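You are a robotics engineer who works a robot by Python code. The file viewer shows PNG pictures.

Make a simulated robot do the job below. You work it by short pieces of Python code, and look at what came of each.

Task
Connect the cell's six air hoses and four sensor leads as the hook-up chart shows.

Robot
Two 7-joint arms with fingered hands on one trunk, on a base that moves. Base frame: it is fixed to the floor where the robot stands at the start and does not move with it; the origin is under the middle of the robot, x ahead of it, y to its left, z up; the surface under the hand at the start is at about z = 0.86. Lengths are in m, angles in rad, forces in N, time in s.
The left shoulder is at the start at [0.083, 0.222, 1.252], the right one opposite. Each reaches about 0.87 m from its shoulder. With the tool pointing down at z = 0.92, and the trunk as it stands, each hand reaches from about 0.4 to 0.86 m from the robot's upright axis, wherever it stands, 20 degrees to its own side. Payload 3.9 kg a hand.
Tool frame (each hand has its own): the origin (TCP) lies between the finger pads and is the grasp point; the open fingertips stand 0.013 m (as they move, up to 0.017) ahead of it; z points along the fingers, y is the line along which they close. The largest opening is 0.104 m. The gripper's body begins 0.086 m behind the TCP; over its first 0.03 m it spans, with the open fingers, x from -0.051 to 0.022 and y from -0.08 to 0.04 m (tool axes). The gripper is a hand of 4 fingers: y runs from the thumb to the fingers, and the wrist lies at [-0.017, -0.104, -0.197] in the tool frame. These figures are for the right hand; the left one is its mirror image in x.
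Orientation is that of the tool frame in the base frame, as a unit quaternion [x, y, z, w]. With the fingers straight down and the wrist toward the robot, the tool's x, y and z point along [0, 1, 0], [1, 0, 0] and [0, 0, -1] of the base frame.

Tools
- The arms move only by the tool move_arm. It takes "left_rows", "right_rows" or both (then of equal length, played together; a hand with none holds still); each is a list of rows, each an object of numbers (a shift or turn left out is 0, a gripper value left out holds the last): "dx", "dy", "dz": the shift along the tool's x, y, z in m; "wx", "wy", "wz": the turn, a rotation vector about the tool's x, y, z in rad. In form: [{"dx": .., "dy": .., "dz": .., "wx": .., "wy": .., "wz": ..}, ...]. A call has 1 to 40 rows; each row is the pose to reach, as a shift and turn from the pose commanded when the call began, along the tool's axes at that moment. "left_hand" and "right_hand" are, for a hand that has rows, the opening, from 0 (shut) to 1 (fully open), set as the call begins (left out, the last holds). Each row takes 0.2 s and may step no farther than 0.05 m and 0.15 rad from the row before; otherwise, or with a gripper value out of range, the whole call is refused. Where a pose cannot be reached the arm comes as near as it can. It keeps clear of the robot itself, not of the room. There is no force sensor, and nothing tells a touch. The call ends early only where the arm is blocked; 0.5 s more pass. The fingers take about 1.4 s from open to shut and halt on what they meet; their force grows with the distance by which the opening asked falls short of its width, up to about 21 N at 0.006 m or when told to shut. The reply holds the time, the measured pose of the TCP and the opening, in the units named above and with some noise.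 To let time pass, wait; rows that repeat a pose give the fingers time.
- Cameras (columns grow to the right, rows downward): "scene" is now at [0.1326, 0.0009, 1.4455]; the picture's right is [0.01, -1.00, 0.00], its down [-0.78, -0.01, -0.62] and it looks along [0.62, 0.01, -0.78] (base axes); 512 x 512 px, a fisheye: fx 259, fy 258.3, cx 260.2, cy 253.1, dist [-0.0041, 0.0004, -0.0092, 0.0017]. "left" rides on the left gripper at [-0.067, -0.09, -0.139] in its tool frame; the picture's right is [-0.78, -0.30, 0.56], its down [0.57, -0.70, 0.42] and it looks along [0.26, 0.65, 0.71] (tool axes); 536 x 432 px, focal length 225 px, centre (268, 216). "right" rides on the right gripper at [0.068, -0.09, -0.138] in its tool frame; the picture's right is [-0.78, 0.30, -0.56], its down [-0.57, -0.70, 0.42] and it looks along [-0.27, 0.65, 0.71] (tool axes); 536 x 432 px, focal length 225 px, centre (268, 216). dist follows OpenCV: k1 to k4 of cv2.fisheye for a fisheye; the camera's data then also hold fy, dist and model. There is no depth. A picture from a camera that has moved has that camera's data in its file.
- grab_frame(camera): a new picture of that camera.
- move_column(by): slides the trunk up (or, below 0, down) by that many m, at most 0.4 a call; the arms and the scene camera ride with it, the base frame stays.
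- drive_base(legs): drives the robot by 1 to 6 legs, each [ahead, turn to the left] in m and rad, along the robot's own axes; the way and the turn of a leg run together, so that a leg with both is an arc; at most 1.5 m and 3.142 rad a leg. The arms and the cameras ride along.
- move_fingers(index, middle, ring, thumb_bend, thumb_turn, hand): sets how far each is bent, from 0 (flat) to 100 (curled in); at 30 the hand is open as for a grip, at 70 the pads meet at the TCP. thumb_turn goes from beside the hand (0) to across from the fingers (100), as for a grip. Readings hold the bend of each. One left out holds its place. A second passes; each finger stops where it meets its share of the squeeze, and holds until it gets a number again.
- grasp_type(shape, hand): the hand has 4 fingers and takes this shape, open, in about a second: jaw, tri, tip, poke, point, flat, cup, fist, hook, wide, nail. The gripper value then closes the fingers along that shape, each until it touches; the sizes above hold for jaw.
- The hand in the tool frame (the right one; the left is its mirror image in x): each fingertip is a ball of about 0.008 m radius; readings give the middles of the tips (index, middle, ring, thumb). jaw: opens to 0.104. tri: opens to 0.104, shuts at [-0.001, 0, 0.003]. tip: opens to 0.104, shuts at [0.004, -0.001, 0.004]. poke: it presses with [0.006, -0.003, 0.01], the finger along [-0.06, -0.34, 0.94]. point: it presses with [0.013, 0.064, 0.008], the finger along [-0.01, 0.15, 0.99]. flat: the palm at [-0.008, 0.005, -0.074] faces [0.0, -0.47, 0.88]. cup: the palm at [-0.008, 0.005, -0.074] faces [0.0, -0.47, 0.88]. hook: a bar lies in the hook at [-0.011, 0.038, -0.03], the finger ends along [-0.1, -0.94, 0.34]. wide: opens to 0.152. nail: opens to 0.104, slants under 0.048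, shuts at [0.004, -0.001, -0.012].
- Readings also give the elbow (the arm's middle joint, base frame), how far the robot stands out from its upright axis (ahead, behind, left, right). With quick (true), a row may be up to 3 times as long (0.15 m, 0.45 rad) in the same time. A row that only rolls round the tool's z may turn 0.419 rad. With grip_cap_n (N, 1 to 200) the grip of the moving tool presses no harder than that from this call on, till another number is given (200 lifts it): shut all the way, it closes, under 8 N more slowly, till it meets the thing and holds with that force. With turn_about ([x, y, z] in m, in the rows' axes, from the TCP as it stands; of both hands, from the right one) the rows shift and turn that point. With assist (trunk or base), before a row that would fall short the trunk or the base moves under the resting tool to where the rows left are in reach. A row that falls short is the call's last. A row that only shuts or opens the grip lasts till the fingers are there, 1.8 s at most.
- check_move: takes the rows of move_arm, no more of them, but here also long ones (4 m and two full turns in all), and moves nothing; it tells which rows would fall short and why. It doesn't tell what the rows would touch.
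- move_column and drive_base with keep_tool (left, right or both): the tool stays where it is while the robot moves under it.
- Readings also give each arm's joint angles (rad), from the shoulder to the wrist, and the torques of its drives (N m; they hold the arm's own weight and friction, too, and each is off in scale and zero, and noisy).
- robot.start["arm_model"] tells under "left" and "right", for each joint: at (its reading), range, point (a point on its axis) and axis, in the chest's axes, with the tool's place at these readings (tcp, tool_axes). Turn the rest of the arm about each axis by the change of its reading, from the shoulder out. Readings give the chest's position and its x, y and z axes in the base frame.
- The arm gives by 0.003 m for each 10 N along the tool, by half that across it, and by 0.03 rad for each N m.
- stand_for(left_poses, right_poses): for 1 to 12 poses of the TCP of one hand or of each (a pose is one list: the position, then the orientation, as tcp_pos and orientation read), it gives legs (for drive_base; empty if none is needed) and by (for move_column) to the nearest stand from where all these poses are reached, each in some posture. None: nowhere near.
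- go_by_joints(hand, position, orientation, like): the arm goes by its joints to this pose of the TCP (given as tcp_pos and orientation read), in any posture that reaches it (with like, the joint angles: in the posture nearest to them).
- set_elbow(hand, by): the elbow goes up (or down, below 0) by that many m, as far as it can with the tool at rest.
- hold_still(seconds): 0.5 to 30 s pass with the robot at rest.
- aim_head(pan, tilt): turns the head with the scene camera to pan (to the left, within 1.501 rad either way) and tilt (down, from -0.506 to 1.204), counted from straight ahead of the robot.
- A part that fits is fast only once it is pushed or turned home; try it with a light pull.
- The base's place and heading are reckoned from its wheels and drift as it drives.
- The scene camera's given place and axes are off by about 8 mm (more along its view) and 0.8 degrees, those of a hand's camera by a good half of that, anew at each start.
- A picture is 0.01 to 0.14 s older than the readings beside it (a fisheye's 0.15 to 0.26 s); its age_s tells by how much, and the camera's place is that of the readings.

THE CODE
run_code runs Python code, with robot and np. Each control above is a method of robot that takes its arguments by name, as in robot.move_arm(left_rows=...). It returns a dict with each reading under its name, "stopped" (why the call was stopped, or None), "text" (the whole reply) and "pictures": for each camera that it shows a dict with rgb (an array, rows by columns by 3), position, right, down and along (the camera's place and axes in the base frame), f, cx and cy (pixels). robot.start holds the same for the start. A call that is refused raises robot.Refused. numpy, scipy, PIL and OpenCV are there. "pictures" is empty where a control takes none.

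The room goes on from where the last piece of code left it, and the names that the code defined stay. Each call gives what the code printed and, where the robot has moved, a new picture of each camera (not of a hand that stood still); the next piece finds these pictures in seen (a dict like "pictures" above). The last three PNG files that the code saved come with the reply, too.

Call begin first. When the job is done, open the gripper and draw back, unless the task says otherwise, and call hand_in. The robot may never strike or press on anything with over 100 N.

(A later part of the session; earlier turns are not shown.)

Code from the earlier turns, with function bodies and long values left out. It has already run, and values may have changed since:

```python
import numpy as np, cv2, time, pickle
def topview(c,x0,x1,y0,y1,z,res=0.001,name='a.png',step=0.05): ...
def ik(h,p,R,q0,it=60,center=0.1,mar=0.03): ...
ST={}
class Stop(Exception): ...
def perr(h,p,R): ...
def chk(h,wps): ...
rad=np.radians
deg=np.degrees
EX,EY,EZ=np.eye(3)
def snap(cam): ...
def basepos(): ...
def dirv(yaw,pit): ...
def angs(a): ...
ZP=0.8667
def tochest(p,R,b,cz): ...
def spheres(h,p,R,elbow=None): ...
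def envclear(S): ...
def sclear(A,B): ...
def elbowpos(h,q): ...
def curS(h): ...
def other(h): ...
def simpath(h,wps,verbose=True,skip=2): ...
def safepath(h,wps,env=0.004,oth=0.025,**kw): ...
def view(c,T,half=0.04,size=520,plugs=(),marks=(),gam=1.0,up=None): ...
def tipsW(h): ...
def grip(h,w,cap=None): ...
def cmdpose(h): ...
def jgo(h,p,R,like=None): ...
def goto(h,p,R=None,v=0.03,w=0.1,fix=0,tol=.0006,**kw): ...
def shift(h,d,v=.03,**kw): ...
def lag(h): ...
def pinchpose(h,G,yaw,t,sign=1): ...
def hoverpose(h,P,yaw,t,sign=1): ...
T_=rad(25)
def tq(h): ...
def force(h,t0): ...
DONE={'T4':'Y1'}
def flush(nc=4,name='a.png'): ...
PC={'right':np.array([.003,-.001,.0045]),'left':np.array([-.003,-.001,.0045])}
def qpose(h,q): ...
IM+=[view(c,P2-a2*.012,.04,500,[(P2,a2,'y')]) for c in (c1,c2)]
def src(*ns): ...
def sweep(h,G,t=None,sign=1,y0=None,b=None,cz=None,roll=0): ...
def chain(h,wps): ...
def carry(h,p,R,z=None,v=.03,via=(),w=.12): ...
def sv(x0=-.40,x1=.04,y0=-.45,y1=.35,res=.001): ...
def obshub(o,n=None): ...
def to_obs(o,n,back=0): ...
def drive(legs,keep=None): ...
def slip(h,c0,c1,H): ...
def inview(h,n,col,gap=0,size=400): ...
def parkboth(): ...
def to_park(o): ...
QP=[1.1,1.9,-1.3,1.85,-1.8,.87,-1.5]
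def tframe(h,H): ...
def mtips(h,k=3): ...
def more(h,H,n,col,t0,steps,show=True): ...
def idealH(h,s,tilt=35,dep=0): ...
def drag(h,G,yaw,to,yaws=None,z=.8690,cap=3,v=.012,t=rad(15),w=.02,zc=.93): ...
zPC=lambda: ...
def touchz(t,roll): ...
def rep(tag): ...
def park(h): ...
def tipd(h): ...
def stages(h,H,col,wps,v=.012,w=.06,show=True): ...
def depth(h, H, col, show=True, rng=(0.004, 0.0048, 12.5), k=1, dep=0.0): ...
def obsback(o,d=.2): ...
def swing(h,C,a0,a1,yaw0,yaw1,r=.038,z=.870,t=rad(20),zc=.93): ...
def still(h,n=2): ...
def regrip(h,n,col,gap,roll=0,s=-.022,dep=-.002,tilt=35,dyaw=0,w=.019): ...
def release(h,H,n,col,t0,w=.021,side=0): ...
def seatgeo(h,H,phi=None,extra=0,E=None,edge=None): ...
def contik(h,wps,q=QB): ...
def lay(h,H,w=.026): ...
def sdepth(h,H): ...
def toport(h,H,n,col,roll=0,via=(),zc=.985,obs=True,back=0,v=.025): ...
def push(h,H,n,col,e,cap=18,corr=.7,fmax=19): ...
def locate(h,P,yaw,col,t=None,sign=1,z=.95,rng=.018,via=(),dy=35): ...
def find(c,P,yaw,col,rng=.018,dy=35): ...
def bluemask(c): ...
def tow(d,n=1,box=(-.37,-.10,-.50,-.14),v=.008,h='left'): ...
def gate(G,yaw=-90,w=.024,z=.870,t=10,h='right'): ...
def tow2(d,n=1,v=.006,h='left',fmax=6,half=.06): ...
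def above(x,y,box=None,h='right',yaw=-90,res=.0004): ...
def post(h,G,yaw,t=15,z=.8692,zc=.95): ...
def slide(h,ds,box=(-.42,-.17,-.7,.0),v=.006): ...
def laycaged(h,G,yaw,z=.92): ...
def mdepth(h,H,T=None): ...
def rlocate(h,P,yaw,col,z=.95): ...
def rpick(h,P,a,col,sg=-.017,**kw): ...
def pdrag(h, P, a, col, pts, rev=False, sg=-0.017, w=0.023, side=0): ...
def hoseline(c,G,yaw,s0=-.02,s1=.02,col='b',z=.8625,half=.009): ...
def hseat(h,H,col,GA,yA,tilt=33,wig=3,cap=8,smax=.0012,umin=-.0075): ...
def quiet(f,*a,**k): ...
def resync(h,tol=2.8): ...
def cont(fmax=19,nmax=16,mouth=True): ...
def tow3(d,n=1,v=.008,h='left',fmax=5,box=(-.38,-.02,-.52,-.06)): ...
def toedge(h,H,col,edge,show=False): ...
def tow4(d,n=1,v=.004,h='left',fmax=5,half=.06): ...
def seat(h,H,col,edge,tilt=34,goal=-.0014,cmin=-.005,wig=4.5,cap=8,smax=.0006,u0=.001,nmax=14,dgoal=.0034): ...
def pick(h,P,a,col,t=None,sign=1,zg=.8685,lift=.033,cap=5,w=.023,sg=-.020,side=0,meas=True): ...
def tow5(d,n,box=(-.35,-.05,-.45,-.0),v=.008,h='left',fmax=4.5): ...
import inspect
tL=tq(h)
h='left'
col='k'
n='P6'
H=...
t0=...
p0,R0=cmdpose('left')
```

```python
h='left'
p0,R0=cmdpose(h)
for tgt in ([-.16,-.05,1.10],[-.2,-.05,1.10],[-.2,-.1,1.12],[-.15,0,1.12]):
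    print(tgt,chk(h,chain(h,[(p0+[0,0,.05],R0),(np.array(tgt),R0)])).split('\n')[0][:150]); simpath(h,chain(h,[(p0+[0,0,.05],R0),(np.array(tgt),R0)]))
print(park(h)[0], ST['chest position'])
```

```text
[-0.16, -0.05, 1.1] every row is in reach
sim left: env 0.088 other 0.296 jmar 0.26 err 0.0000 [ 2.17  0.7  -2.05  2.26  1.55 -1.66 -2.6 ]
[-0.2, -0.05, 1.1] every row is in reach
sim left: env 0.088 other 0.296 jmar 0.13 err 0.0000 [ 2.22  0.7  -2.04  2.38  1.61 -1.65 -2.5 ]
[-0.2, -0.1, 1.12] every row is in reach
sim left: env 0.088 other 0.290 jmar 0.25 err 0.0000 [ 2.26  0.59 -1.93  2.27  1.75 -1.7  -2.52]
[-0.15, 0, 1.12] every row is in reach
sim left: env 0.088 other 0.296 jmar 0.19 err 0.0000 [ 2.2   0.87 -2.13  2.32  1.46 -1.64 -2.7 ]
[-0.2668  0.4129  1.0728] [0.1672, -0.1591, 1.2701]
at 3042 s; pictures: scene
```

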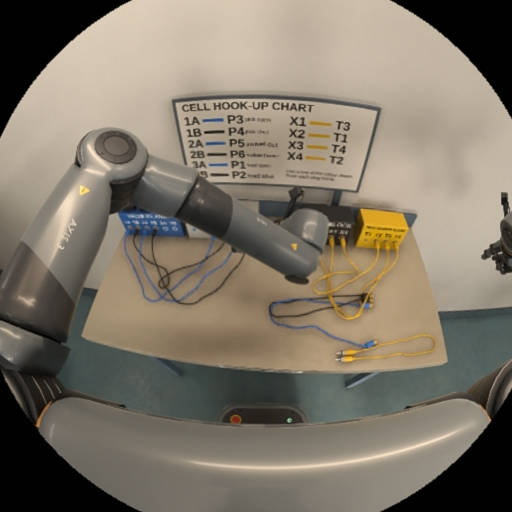

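```python
import dis
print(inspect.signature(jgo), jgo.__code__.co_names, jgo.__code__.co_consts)
dis.dis(jgo)
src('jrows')
```

```text
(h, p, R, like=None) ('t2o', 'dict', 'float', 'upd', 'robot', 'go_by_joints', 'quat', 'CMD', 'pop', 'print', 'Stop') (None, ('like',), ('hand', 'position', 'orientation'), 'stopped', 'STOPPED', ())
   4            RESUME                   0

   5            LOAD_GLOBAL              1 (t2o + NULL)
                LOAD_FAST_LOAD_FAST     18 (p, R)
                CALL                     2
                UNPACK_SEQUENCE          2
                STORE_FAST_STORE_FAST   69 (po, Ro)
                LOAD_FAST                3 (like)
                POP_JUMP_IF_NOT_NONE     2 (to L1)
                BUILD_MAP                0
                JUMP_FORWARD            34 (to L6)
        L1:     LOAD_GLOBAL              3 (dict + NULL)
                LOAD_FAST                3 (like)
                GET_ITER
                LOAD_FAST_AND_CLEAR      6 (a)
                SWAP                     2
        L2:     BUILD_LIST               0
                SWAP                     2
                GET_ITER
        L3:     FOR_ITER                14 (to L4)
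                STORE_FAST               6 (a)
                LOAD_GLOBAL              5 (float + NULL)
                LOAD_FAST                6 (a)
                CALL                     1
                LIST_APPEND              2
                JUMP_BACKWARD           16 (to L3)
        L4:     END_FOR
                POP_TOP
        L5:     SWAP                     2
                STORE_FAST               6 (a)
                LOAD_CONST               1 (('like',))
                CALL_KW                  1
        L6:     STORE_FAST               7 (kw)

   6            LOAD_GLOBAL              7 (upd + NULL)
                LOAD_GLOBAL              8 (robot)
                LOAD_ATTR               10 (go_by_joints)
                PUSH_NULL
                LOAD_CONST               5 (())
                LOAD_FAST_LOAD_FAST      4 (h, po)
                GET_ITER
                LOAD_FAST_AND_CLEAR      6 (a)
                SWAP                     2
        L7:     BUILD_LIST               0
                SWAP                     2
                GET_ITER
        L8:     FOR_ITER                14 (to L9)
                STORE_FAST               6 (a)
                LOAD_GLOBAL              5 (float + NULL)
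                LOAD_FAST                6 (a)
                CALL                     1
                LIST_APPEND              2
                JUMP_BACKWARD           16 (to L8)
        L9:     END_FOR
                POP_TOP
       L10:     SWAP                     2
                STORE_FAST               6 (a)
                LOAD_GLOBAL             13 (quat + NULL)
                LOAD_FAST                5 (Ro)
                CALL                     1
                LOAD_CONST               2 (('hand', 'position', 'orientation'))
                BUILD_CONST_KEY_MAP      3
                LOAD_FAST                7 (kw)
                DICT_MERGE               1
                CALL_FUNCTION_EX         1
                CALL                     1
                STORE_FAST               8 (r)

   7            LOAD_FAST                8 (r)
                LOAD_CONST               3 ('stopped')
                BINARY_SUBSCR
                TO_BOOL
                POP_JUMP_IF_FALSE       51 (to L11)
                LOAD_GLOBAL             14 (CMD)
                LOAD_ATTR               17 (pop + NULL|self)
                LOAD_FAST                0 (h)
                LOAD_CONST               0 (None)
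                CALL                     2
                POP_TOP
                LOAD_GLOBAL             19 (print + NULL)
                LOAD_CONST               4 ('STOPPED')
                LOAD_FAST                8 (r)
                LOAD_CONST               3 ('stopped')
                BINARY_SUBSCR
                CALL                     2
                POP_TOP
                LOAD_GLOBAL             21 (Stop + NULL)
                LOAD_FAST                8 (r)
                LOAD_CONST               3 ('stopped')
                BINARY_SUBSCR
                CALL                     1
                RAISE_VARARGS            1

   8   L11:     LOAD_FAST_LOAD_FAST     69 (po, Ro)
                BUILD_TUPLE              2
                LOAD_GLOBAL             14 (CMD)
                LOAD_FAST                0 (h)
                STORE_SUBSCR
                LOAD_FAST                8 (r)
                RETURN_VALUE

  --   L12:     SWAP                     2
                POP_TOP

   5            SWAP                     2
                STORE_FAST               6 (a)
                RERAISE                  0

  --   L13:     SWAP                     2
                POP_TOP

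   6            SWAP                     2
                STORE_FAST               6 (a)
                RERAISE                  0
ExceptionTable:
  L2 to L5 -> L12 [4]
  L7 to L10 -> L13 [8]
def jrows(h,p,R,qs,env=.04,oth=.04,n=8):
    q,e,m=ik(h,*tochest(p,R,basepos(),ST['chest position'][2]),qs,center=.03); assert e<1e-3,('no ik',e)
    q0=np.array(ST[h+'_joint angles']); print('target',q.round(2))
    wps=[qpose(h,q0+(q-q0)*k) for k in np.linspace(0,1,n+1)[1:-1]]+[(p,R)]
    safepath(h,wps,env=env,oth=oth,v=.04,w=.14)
at 3042 s; pictures: none, as the robot has not moved
```

```python
p0,R0=cmdpose(h)
safepath(h,chain(h,[(p0+[0,0,.05],R0),(np.array([-.19,-.05,1.12]),R0)]),v=.03)
q0=np.array(ST['left_joint angles']); print(q0)
def jsim(h,q0,q1,n=20):
    OS=curS(other(h)); out=[]
    for k in np.linspace(0,1,n+1):
        q=q0+(q1-q0)*k; p,R=qpose(h,q); S=spheres(h,p,R,elbowpos(h,q)); out.append(np.r_[p,envclear(S[2:]).min(),sclear(S,OS)])
    return np.array(out)
for G,yw in (([-.25,.3,1.12],0),([-.2,.1,1.12],0),([-.2,-.05,1.12],0),([-.2,-.05,1.12],-40),([-.27,.41,1.10],0)):
    p,R=pinchpose(h,np.array(G),rad(yw),T_)
    q,e_,m=ik(h,*tochest(p,R,basepos(),ST['chest position'][2]),QP,it=40,center=.03)
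    o_=jsim(h,q0,q); print(G,yw,q.round(2),'%.4f %.2f'%(e_,m),'env %.3f oth %.3f'%(o_[:,3].min(),o_[:,4].min()),o_[:,:3].min(0).round(2),o_[:,:3].max(0).round(2))
```

```text
[ 2.182  0.778 -1.974  2.377  1.595 -1.737 -2.553]
[-0.25, 0.3, 1.12] 0 [ 1.1   2.15 -1.15  2.17 -1.91  1.41 -0.75] 0.0000 0.34 env 0.150 oth 0.347 [-0.25 -0.21  1.11] [-0.07  0.3   1.36]
[-0.2, 0.1, 1.12] 0 [ 1.56  1.47 -1.41  2.17 -1.87  1.89 -0.23] 0.0000 0.12 env 0.200 oth 0.226 [-0.32 -0.36  1.1 ] [-0.12  0.1   1.31]
[-0.2, -0.05, 1.12] 0 [ 1.96  0.93 -1.73  1.97 -1.55  1.82  0.13] 0.0000 0.19 env 0.203 oth 0.169 [-0.35 -0.41  1.09] [-0.12 -0.05  1.25]
[-0.2, -0.05, 1.12] -40 [ 1.61  1.26 -1.33  2.3  -1.96  1.71 -0.52] 0.0000 0.21 env 0.218 oth 0.189 [-0.41 -0.39  1.1 ] [-0.13 -0.05  1.31]
[-0.27, 0.41, 1.1] 0 [ 1.02  2.25 -1.3   1.96 -1.89  1.1  -0.97] 0.0000 0.32 env 0.099 oth 0.347 [-0.27 -0.14  1.09] [-0.02  0.41  1.34]
at 3045 s; pictures: scene, left
```

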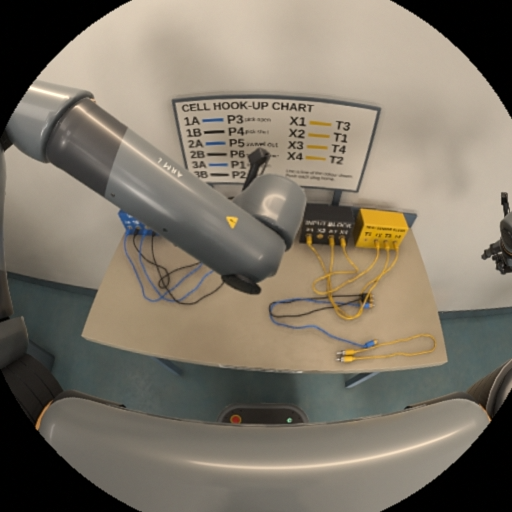

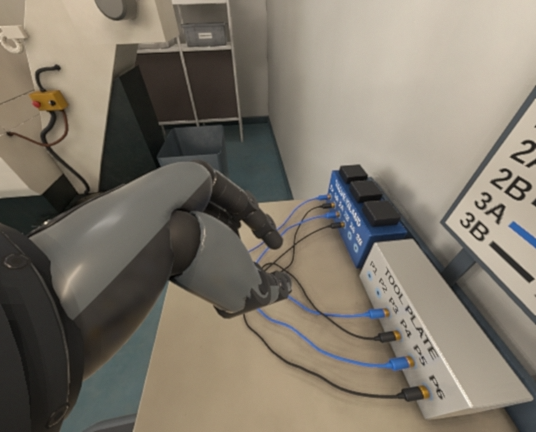

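```python
p,R=pinchpose(h,np.array([-.25,.3,1.12]),0,T_)
try:
    r=jgo(h,p,R,like=[1.1,2.15,-1.15,2.17,-1.91,1.41,-.75]); print(r['stopped'],ST['left_joint angles'])
except robot.Refused as ex: print('refused',ex)
except Stop as ex: print('Stop',ex)
```

```text
None [1.098, 2.152, -1.159, 2.178, -1.909, 1.405, -0.742]
at 3050 s; pictures: scene, left
```

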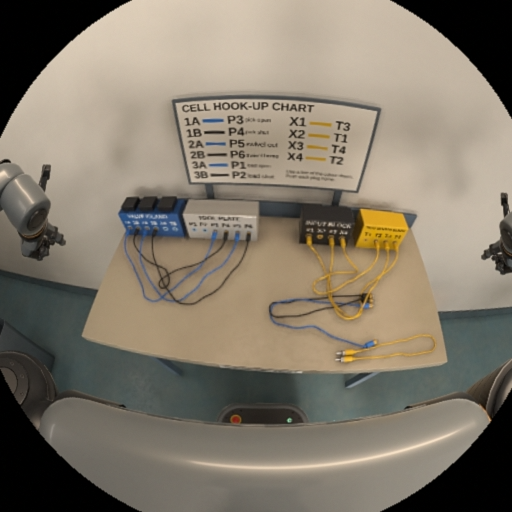

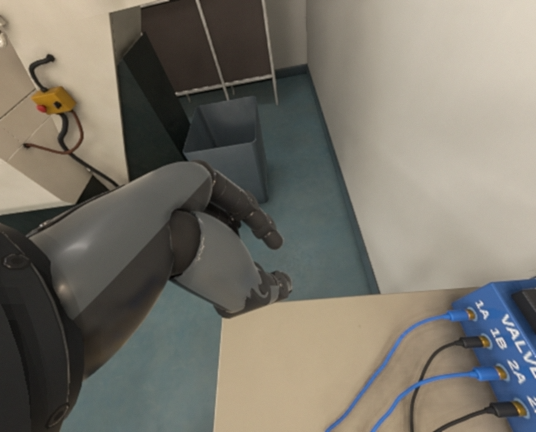

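```python
print(ST['chest position'])
try:
    carry('left',*park('left'),z=1.0)
    o='right'
    carry(o,*pinchpose(o,np.array([-.13,-.36,1.0]),rad(-150),T_),z=1.02,via=[pinchpose(o,np.array([-.2,-.5,1.04]),rad(-70),T_)])
    c=snap(o); IM.append(np.array(topview(c,-.38,-.08,-.56,-.14,.865,.0004,None)))
except Stop as ex: print('Stop',ex)
flush()
```

```text
[0.1677, -0.1593, 1.2714]
at 3057 s; pictures: scene, right, left, a.png
```

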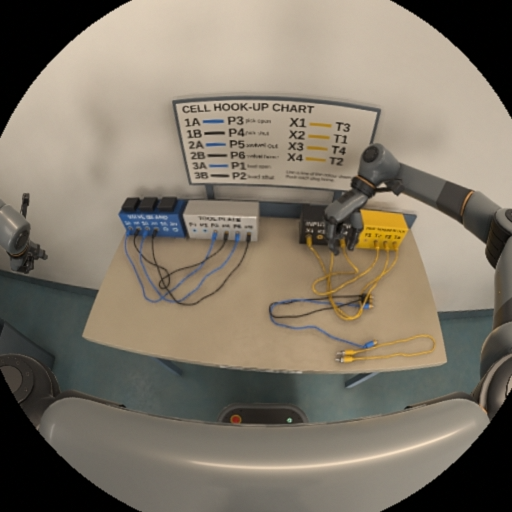

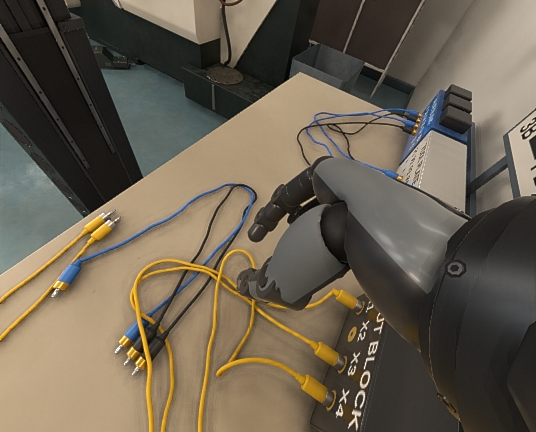

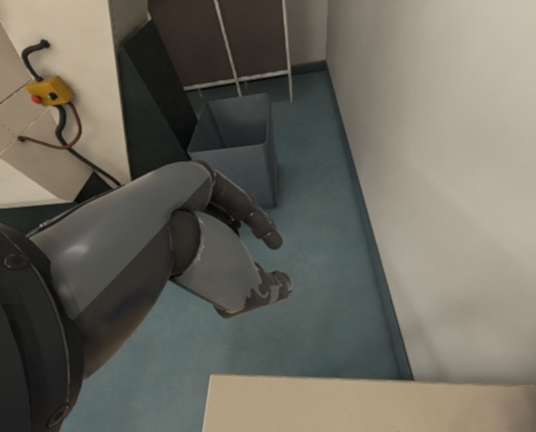

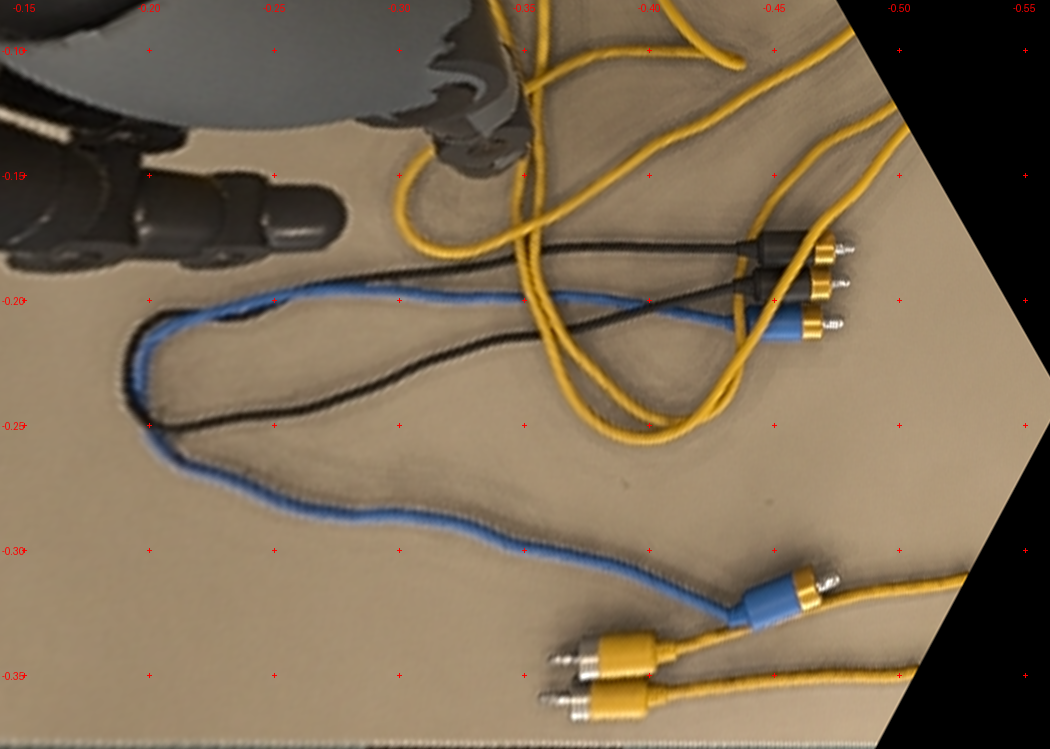

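```python
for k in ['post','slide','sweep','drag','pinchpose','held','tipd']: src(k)
print(deg(T_),PC)
for G in ([-.228,-.225],[-.27,-.10],[-.29,.03]): print(G); sweep('left',G)
```

```text
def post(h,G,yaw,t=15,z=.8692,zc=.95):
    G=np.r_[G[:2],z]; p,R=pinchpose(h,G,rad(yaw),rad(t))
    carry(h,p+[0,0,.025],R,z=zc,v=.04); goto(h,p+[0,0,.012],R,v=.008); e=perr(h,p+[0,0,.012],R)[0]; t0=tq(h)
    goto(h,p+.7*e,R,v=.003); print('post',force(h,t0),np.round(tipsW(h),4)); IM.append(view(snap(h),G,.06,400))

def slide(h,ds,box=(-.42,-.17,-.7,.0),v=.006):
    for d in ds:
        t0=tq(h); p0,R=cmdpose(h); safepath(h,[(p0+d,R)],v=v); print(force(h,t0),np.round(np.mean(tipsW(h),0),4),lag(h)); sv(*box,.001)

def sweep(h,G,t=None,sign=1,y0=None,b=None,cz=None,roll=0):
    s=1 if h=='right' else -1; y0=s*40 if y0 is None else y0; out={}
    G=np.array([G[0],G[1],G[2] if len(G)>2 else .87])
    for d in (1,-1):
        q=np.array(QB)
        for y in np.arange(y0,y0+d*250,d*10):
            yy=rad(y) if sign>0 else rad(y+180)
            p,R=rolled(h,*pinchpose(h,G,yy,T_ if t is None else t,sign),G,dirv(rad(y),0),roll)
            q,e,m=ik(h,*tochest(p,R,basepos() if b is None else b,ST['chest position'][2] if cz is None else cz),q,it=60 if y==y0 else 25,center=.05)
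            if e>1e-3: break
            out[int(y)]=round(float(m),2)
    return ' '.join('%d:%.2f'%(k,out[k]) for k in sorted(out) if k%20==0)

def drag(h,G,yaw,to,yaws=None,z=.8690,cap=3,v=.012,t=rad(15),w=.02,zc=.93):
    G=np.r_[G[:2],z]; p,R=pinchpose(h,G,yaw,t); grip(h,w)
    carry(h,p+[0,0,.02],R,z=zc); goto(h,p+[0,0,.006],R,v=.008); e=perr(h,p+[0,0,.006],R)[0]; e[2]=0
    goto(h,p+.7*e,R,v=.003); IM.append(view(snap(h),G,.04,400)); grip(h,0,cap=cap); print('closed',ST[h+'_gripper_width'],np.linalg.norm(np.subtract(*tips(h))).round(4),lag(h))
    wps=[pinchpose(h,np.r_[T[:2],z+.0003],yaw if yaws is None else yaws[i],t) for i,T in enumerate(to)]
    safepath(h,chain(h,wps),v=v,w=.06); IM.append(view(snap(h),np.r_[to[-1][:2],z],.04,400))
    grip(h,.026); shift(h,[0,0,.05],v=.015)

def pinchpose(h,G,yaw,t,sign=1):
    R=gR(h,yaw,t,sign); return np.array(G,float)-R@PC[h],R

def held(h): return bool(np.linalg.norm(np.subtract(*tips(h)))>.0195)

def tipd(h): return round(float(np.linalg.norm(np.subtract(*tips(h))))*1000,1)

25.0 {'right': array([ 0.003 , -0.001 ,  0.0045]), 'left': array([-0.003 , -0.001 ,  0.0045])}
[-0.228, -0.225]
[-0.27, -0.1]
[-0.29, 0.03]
at 3057 s; pictures: none, as the robot has not moved
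```

```python
for G in ([-.228,-.225],[-.25,-.15],[-.27,-.10],[-.29,.03]): print(G,sweep('left',G,t=rad(15)))
print(basepos())
```

```text
[-0.228, -0.225] -240:0.03 -220:0.10 -200:0.12 -180:0.14 -160:0.21 -140:0.54 -120:0.30 -100:0.39 -80:0.54 -60:0.58 -40:0.55 -20:0.49 0:0.43 20:0.38 40:0.35 60:0.36 80:0.42 100:0.54 120:0.70 140:0.90 160:0.86 180:0.48 200:0.24
[-0.25, -0.15] -240:0.03 -220:0.04 -200:0.06 -180:0.09 -160:0.16 -140:0.53 -120:0.19 -100:0.21 -80:0.44 -60:0.48 -40:0.55 -20:0.54 0:0.50 20:0.47 40:0.45 60:0.47 80:0.52 100:0.61 120:0.75 140:0.92 160:0.94 180:0.60 200:0.08
[-0.27, -0.1] -180:0.05 -160:0.11 -140:0.46 -120:0.16 -100:0.08 -80:0.30 -60:0.40 -40:0.50 -20:0.53 0:0.52 20:0.50 40:0.49 60:0.51 80:0.55 100:0.63 120:0.76 140:0.92 160:0.87 180:0.71 200:0.24
[-0.29, 0.03] -60:0.16 -40:0.25 -20:0.37 0:0.49 20:0.48 40:0.49 60:0.50 80:0.54 100:0.60 120:0.69 140:0.83 160:0.83 180:0.73 200:0.61
(np.float64(-0.6494354192429406), np.float64(-0.20527976336586), np.float64(0.06891767150510583))
at 3057 s; pictures: none, as the robot has not moved
```

```python
h='left'; o='right'
try:
    carry(o,*pinchpose(o,np.array([-.12,-.47,1.01]),rad(-160),T_),z=1.01)
    grip(h,0,cap=8)
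    post(h,[-.228,-.24],10,z=.8685,zc=.97)
except Stop as ex: print('Stop',ex)
IM.append(np.array(topview(snap(o),-.38,-.08,-.56,-.14,.865,.0006,None)))
flush()
```

```text
post [-0.5  0.6 -2.3] [[-0.2255 -0.2357  0.8715]
 [-0.2273 -0.2474  0.8711]]
at 3067 s; pictures: scene, right, left, a.png
```

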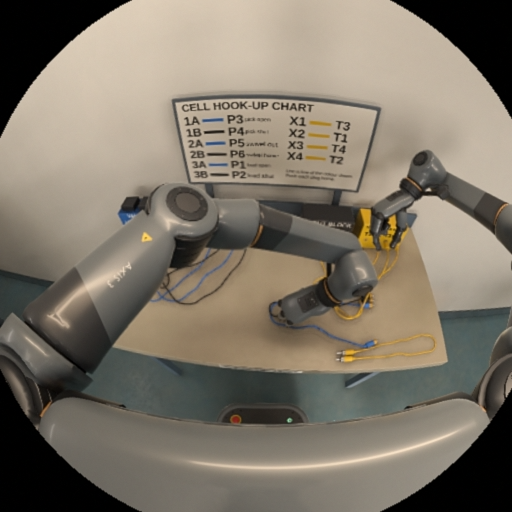

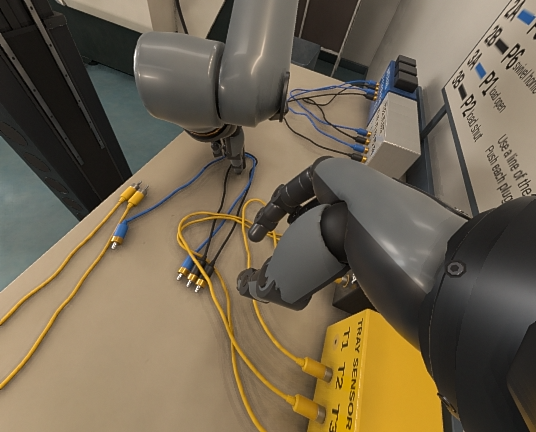

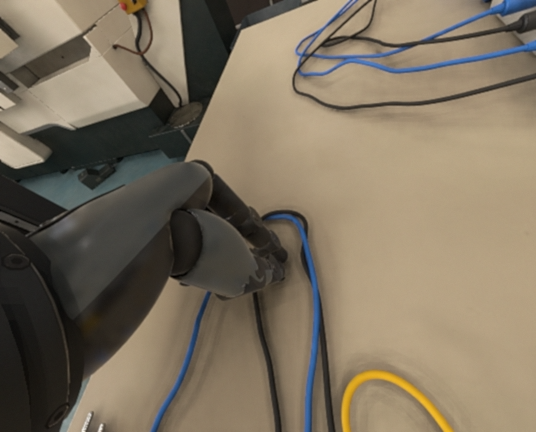

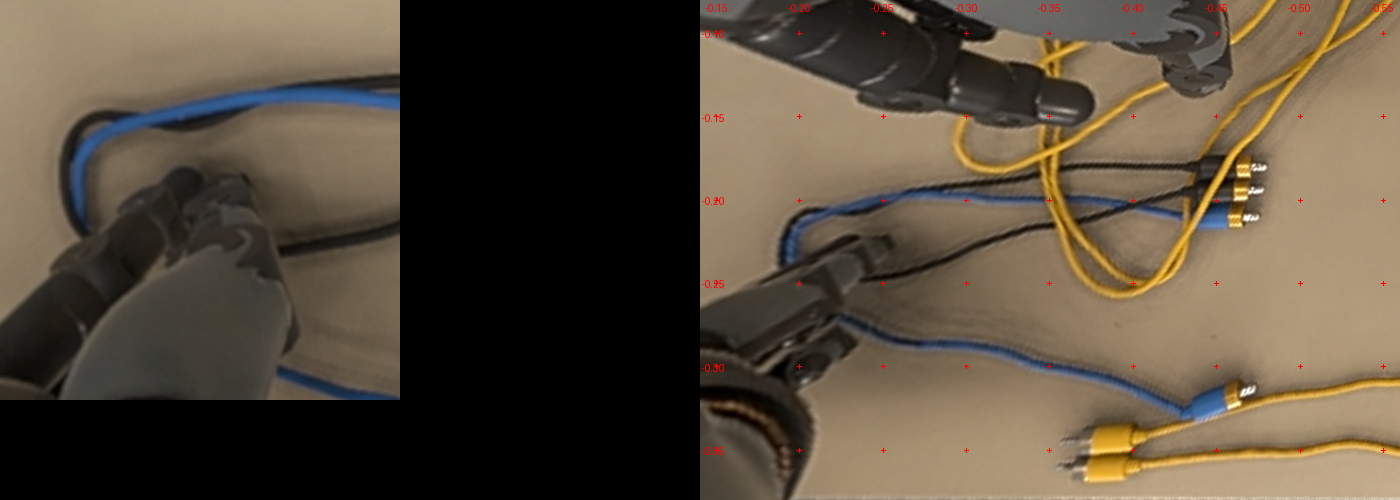

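```python
def pull(h,ds,box=(-.38,-.08,-.54,-.10),v=.007,fmax=7,res=.0008):
    for d in ds:
        p0,R=cmdpose(h); safepath(h,[(p0+d,R)],v=v); F=force(h,tL); print(F,np.round(np.mean(tipsW(h),0),4),lag(h),tipd(h))
        IM.append(np.array(topview(snap(other(h)),*box,.866,res,None)))
        if np.linalg.norm(F[:2])>fmax: break
tL=tq(h)
try:
    pull(h,[np.array([-.002,.028,.0004]),np.array([-.005,.02,0]),np.array([-.005,.02,0]),np.array([-.005,.02,0])])
except Stop as ex: print('Stop',ex)
flush()
```

```text
[ 0.   0.8 -0.9] [-0.2309 -0.2131  0.8706] [ 1.   0.7 -0.9] 12.5
[-0.9  1.6 -2. ] [-0.2348 -0.1955  0.8709] [ 0.4  1.5 -0.8] 11.7
[-0.   1.   0.2] [-0.2398 -0.1754  0.8703] [ 0.3  1.4 -0.2] 11.7
[-0.   1.6 -0.5] [-0.2449 -0.1554  0.8707] [ 0.4  1.4 -0.6] 11.7
at 3075 s; pictures: scene, left, a.png
```

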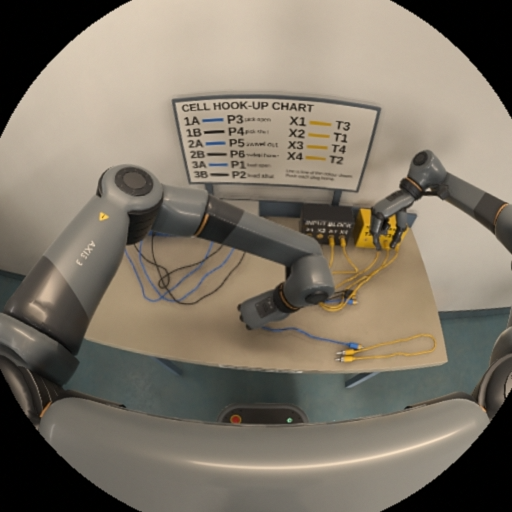

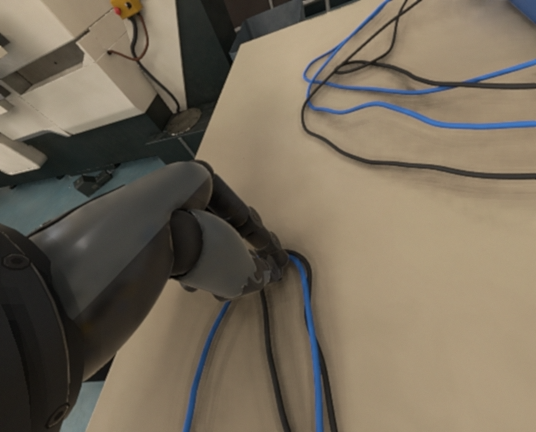

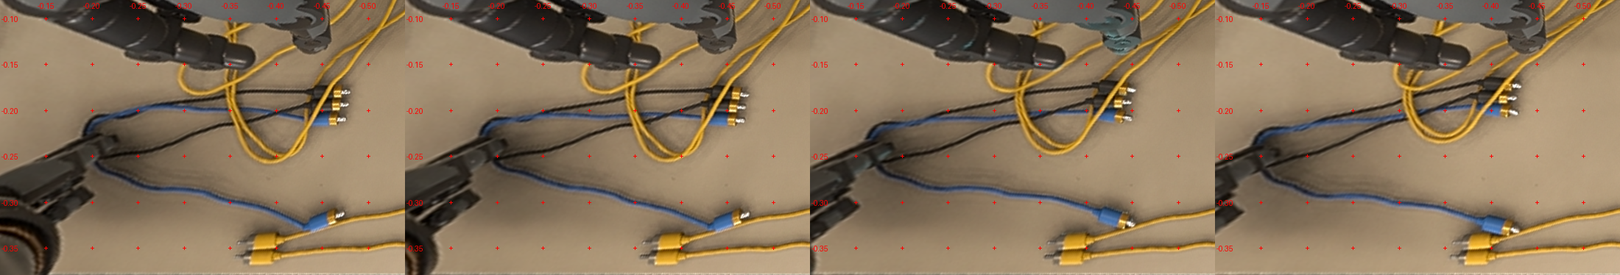

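```python
try:
    pull(h,[np.array([-.005,.02,0])]*4,box=(-.38,-.04,-.50,-.05))
except Stop as ex: print('Stop',ex)
flush()
```

```text
[0.  0.2 1.9] [-0.2492 -0.1332  0.8719] [-0.8  0.1 -1.7] 12.9
[-0.2  0.8  0.9] [-0.2557 -0.1145  0.8701] [0.8 0.7 0.2] 11.6
[-0.7  2.1 -0.4] [-0.2617 -0.0956  0.8701] [1.1 1.5 0.1] 12.8
[-0.8  2.5 -0.7] [-0.2646 -0.0752  0.8705] [-1.   1.1 -0.3] 12.8
at 3082 s; pictures: scene, left, a.png
```

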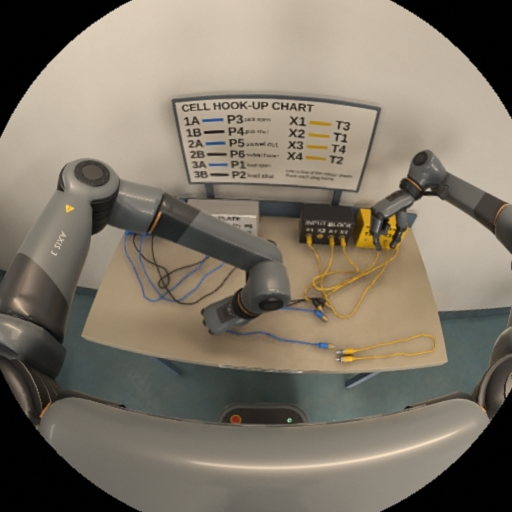

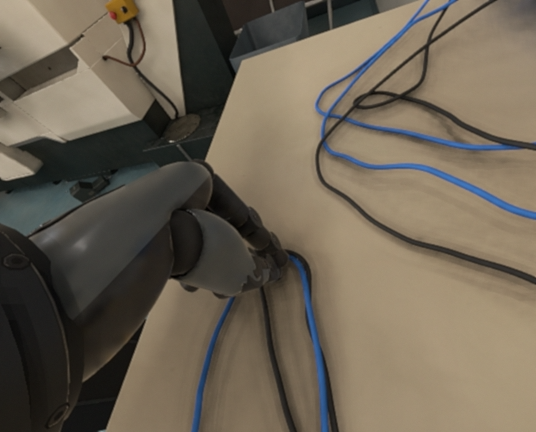

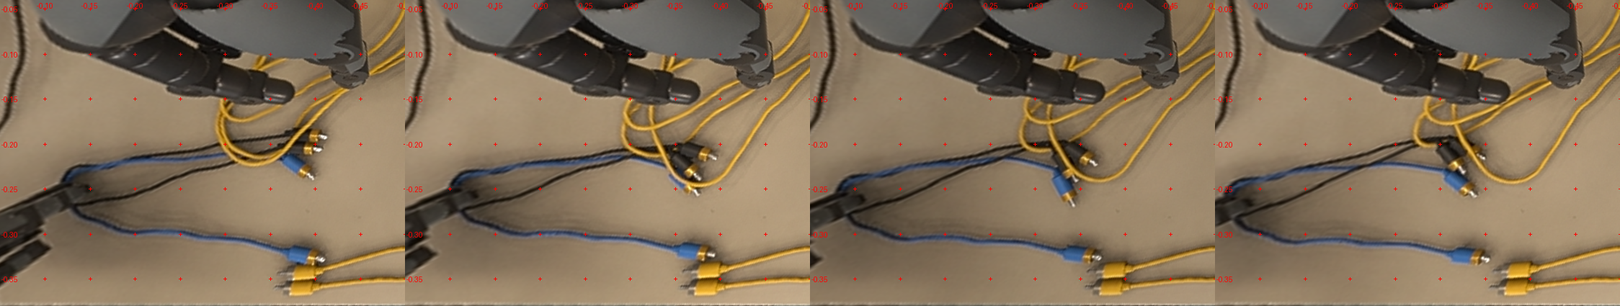

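```python
try:
    pull(h,[np.array([-.003,.013,0])]*3,box=(-.30,-.10,-.42,-.20),res=.00042,fmax=6)
except Stop as ex: print('Stop',ex)
flush()
```

```text
[-0.9  2.8 -2.6] [-0.2682 -0.0618  0.8708] [-0.4  0.7 -0.6] 12.8
[-1.   2.5 -1.1] [-0.2713 -0.0489  0.8711] [-0.3  0.9 -0.9] 12.8
[-0.6  1.2 -0.9] [-0.275  -0.0349  0.8708] [ 0.4 -0.2 -0.6] 12.8
at 3088 s; pictures: scene, left, a.png
```

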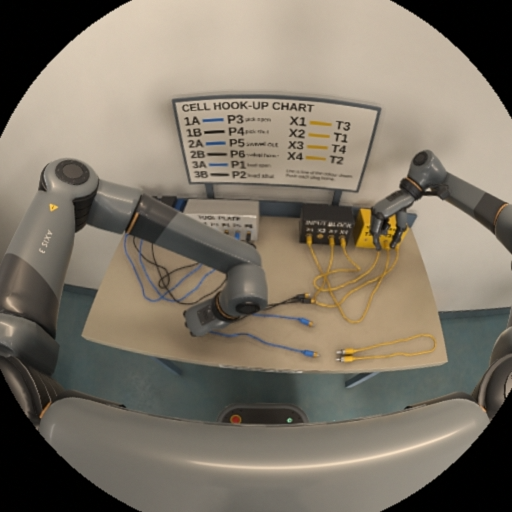

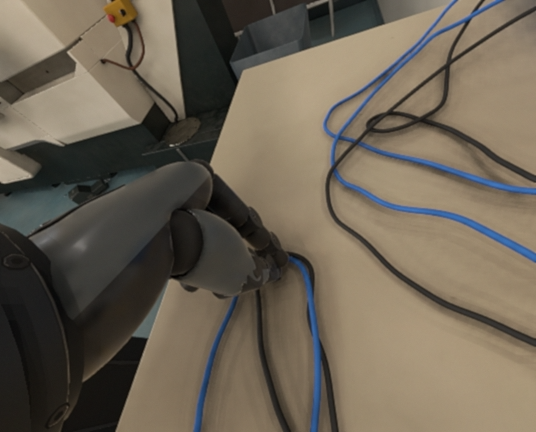

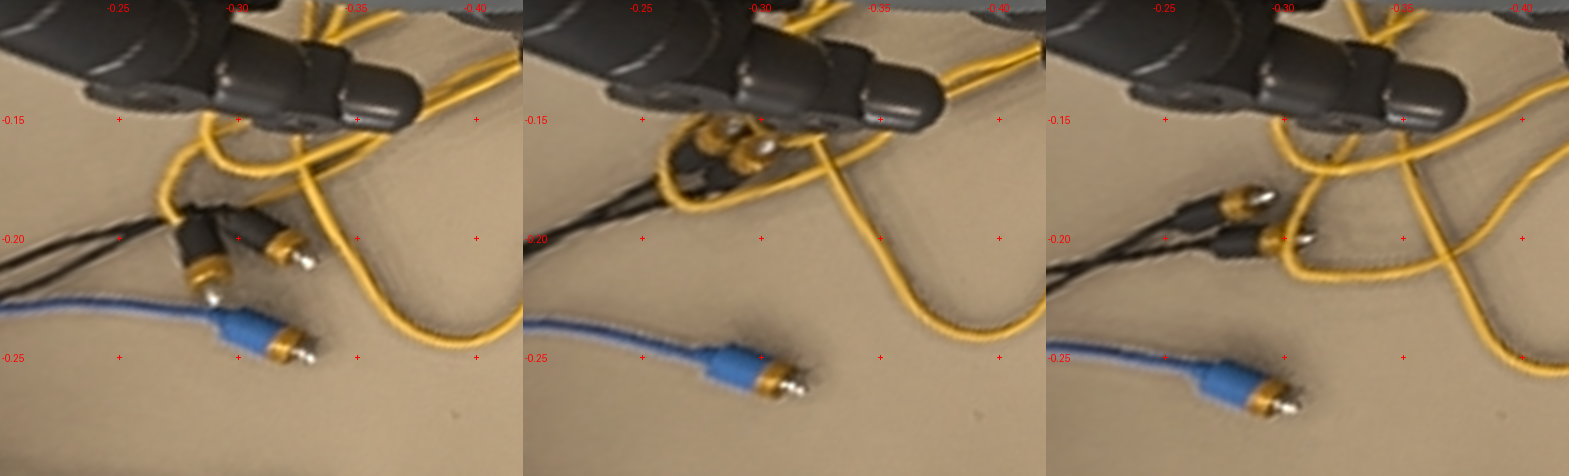

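```python
try:
    pull(h,[np.array([-.006,.03,0]),np.array([-.006,.04,0]),np.array([-.003,.04,0])],box=(-.38,-.10,-.42,0),res=.0008,fmax=6,v=.01)
    shift(h,[0,-.006,0],v=.005); shift(h,[0,0,.05],v=.012)
    carry(h,*park(h),z=1.0)
    carry(o,*pinchpose(o,np.array([-.12,-.16,1.0]),rad(-175),T_),z=1.0)
    IM.append(np.array(topview(snap(o),-.38,-.10,-.30,.14,.865,.0004,None)))
except Stop as ex: print('Stop',ex)
flush()
```

```text
[-0.7  1.5 -1.2] [-0.2807 -0.0064  0.8707] [ 0.1  1.4 -0.5] 12.8
[-0.9  2.3 -3.3] [-0.2881  0.0351  0.8709] [ 1.5 -0.2 -0.7] 12.8
[-0.4  2.6 -3.5] [-0.2906  0.0738  0.8701] [1.  1.1 0.1] 12.8
at 3105 s; pictures: scene, right, left, a.png
```

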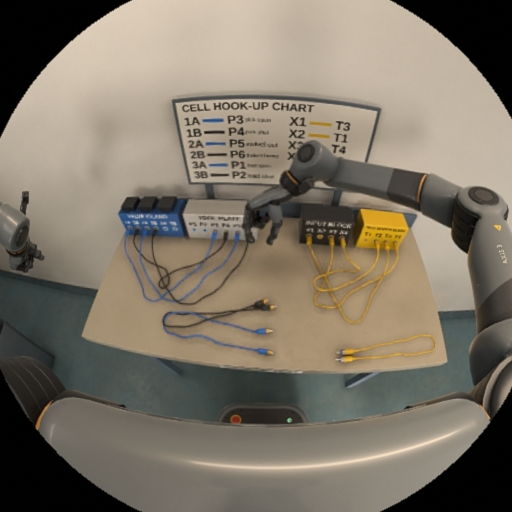

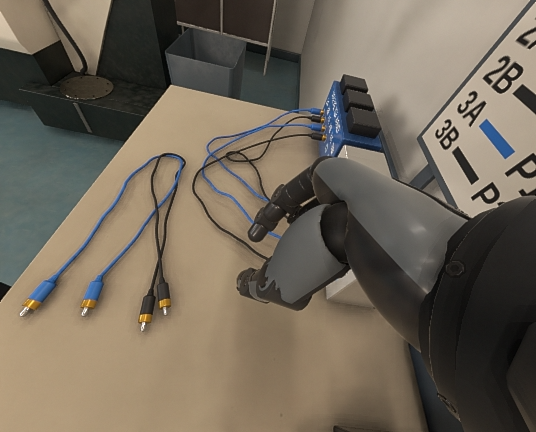

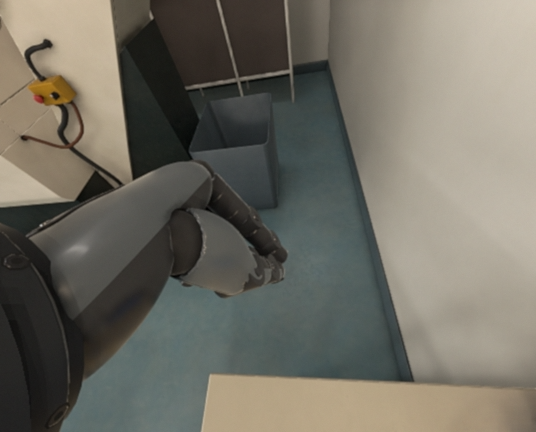

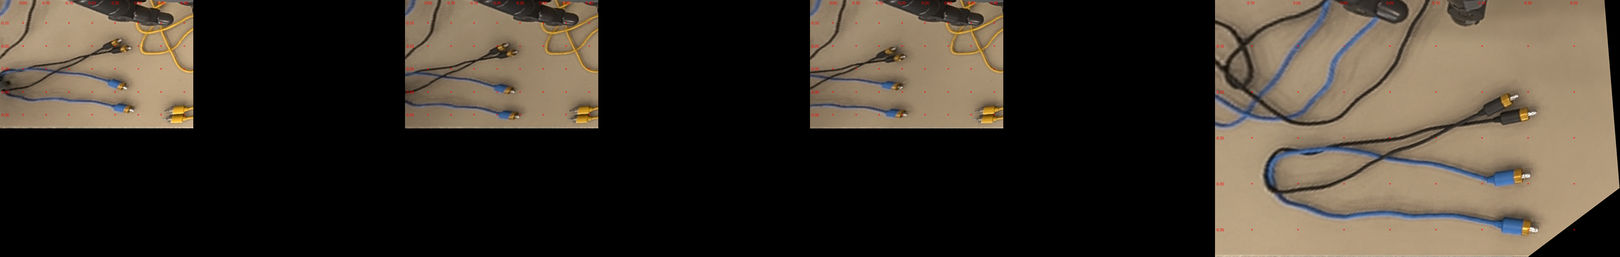

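```python
c=snap(o)
IM.append(np.array(topview(c,-.37,-.18,-.24,.11,.865,.00025,None)))
flush()
```

```text
at 3107 s; pictures: a.png
```

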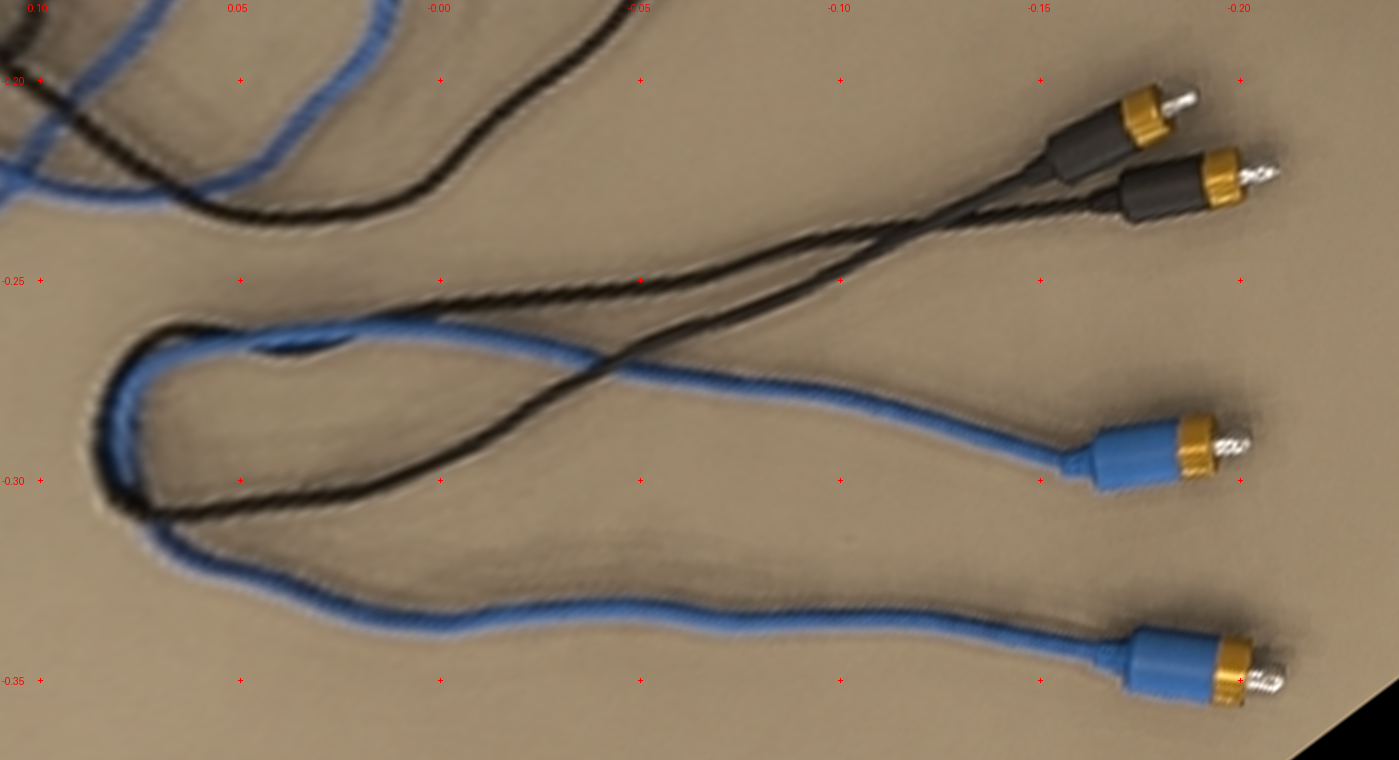

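```python
h='left'; col='k'
try:
    carry(o,*park(o),z=1.0)
    P,a,ok=locate(h,[-.224,-.199],rad(-84),col,z=.98,via=[pinchpose(h,np.array([-.22,-.10,.98]),rad(-20),T_)],rng=.008,dy=15)
    print(P,deg(angs(a)),ok)
except Stop as ex: print('Stop',ex)
flush()
```

```text
edge ds 0.4 dy 0.7 dyaw -2.5 score 0.81
located [-0.2237 -0.1999] yaw -79.9 coarse 0.247 fit 0.297 moved 0.8 mm
[-0.2237 -0.1999  0.8667] [-79.8628  -0.3631] True
at 3125 s; pictures: scene, right, left, a.png
```

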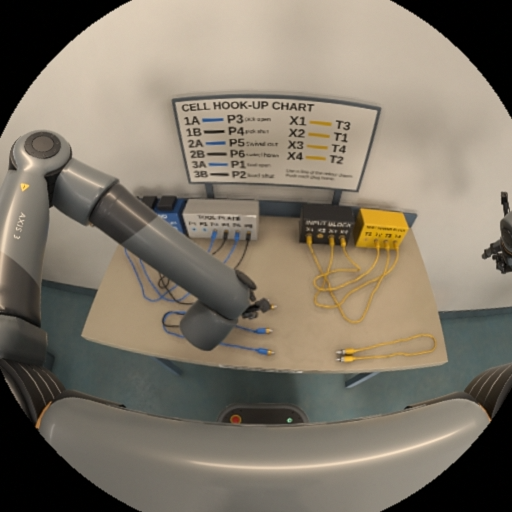

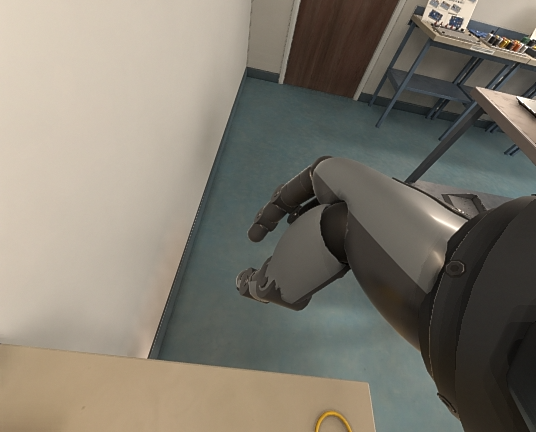

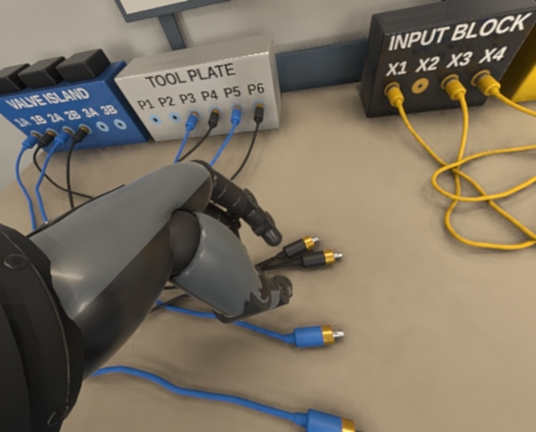

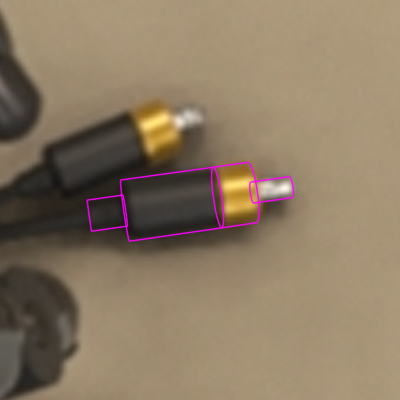

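```python
try:
    yaw=angs(a)[0]; so=np.cross(EZ,dirv(yaw,0))*(-.003); grip(h,.023)
    def ps(s,z=.8695): G=P+s*a+so; G[2]=z; return pinchpose(h,G,yaw,T_)
    p,R=ps(.010); safepath(h,[(p+[0,0,.025],R)]); goto(h,p+[0,0,.012],R,v=.008); e=perr(h,p+[0,0,.012],R)[0]; e[2]=0; t0=tq(h)
    goto(h,p+.7*e,R,v=.003); print(force(h,t0)); IM.append(view(snap(h),P,.045,400))
    for s in (-.002,-.014):
        goto(h,ps(s)[0]+.7*e,R,v=.003); print(force(h,t0)); IM.append(view(snap(h),P,.045,400))
except Stop as ex: print('Stop',ex)
flush()
```

```text
[ 0.   0.1 -1.3]
[ 0.1  0.3 -0.9]
[ 0.1  0.4 -1.3]
at 3131 s; pictures: scene, left, a.png
```

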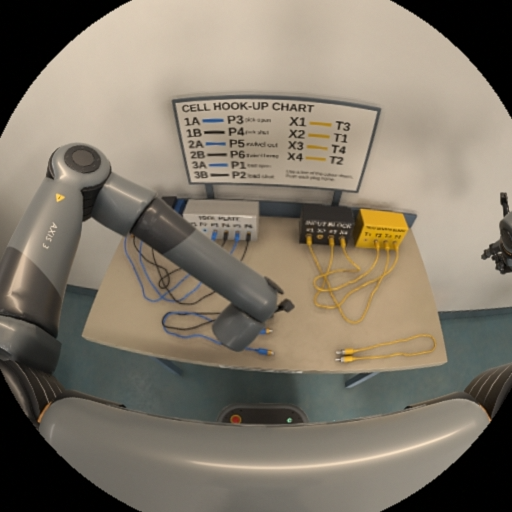

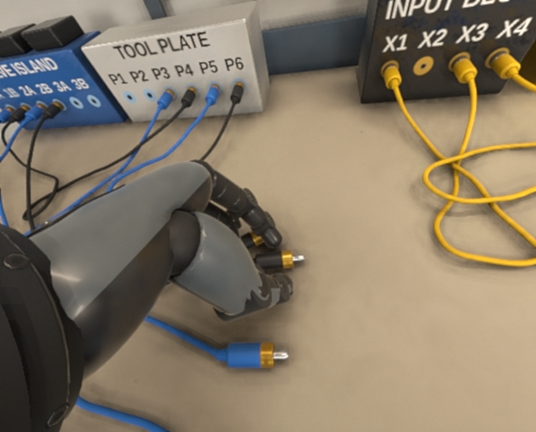

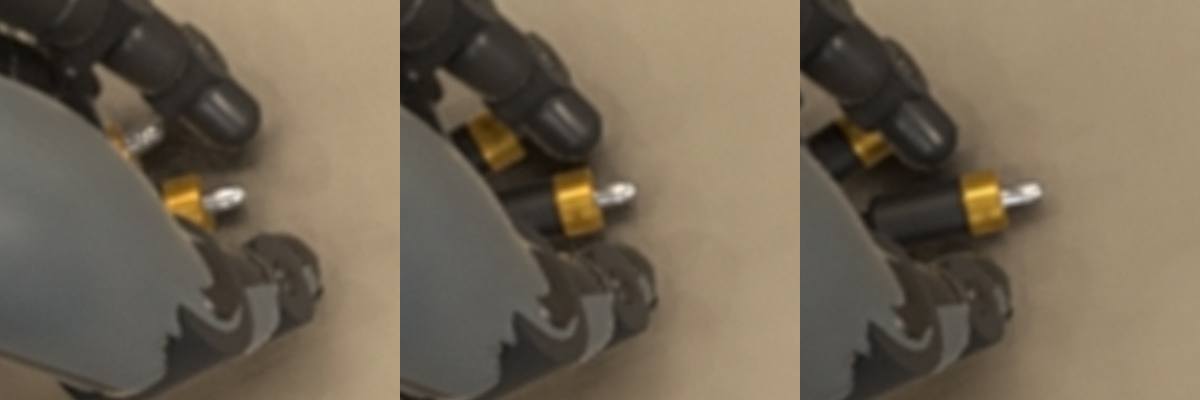

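```python
try:
    shift(h,-so*.8,v=.003); grip(h,0,cap=4); still(h,3); print(tipd(h))
    G=np.r_[-.238,-.250,.8705]-.014*dirv(rad(-88),0)
    safepath(h,chain(h,[pinchpose(h,G,rad(-88),T_)]),v=.006,w=.06); print(tipd(h))
    grip(h,.026); shift(h,[0,0,.04],v=.012)
    carry(h,*hoverpose(h,np.r_[-.208,-.175,ZP],rad(-65),T_,1))
    c=snap(h); IM.append(np.array(topview(c,-.30,-.15,-.29,-.10,.866,.0003,None)))
except Stop as ex: print('Stop',ex)
flush()
```

```text
24.8
24.8
at 3140 s; pictures: scene, left, a.png
```

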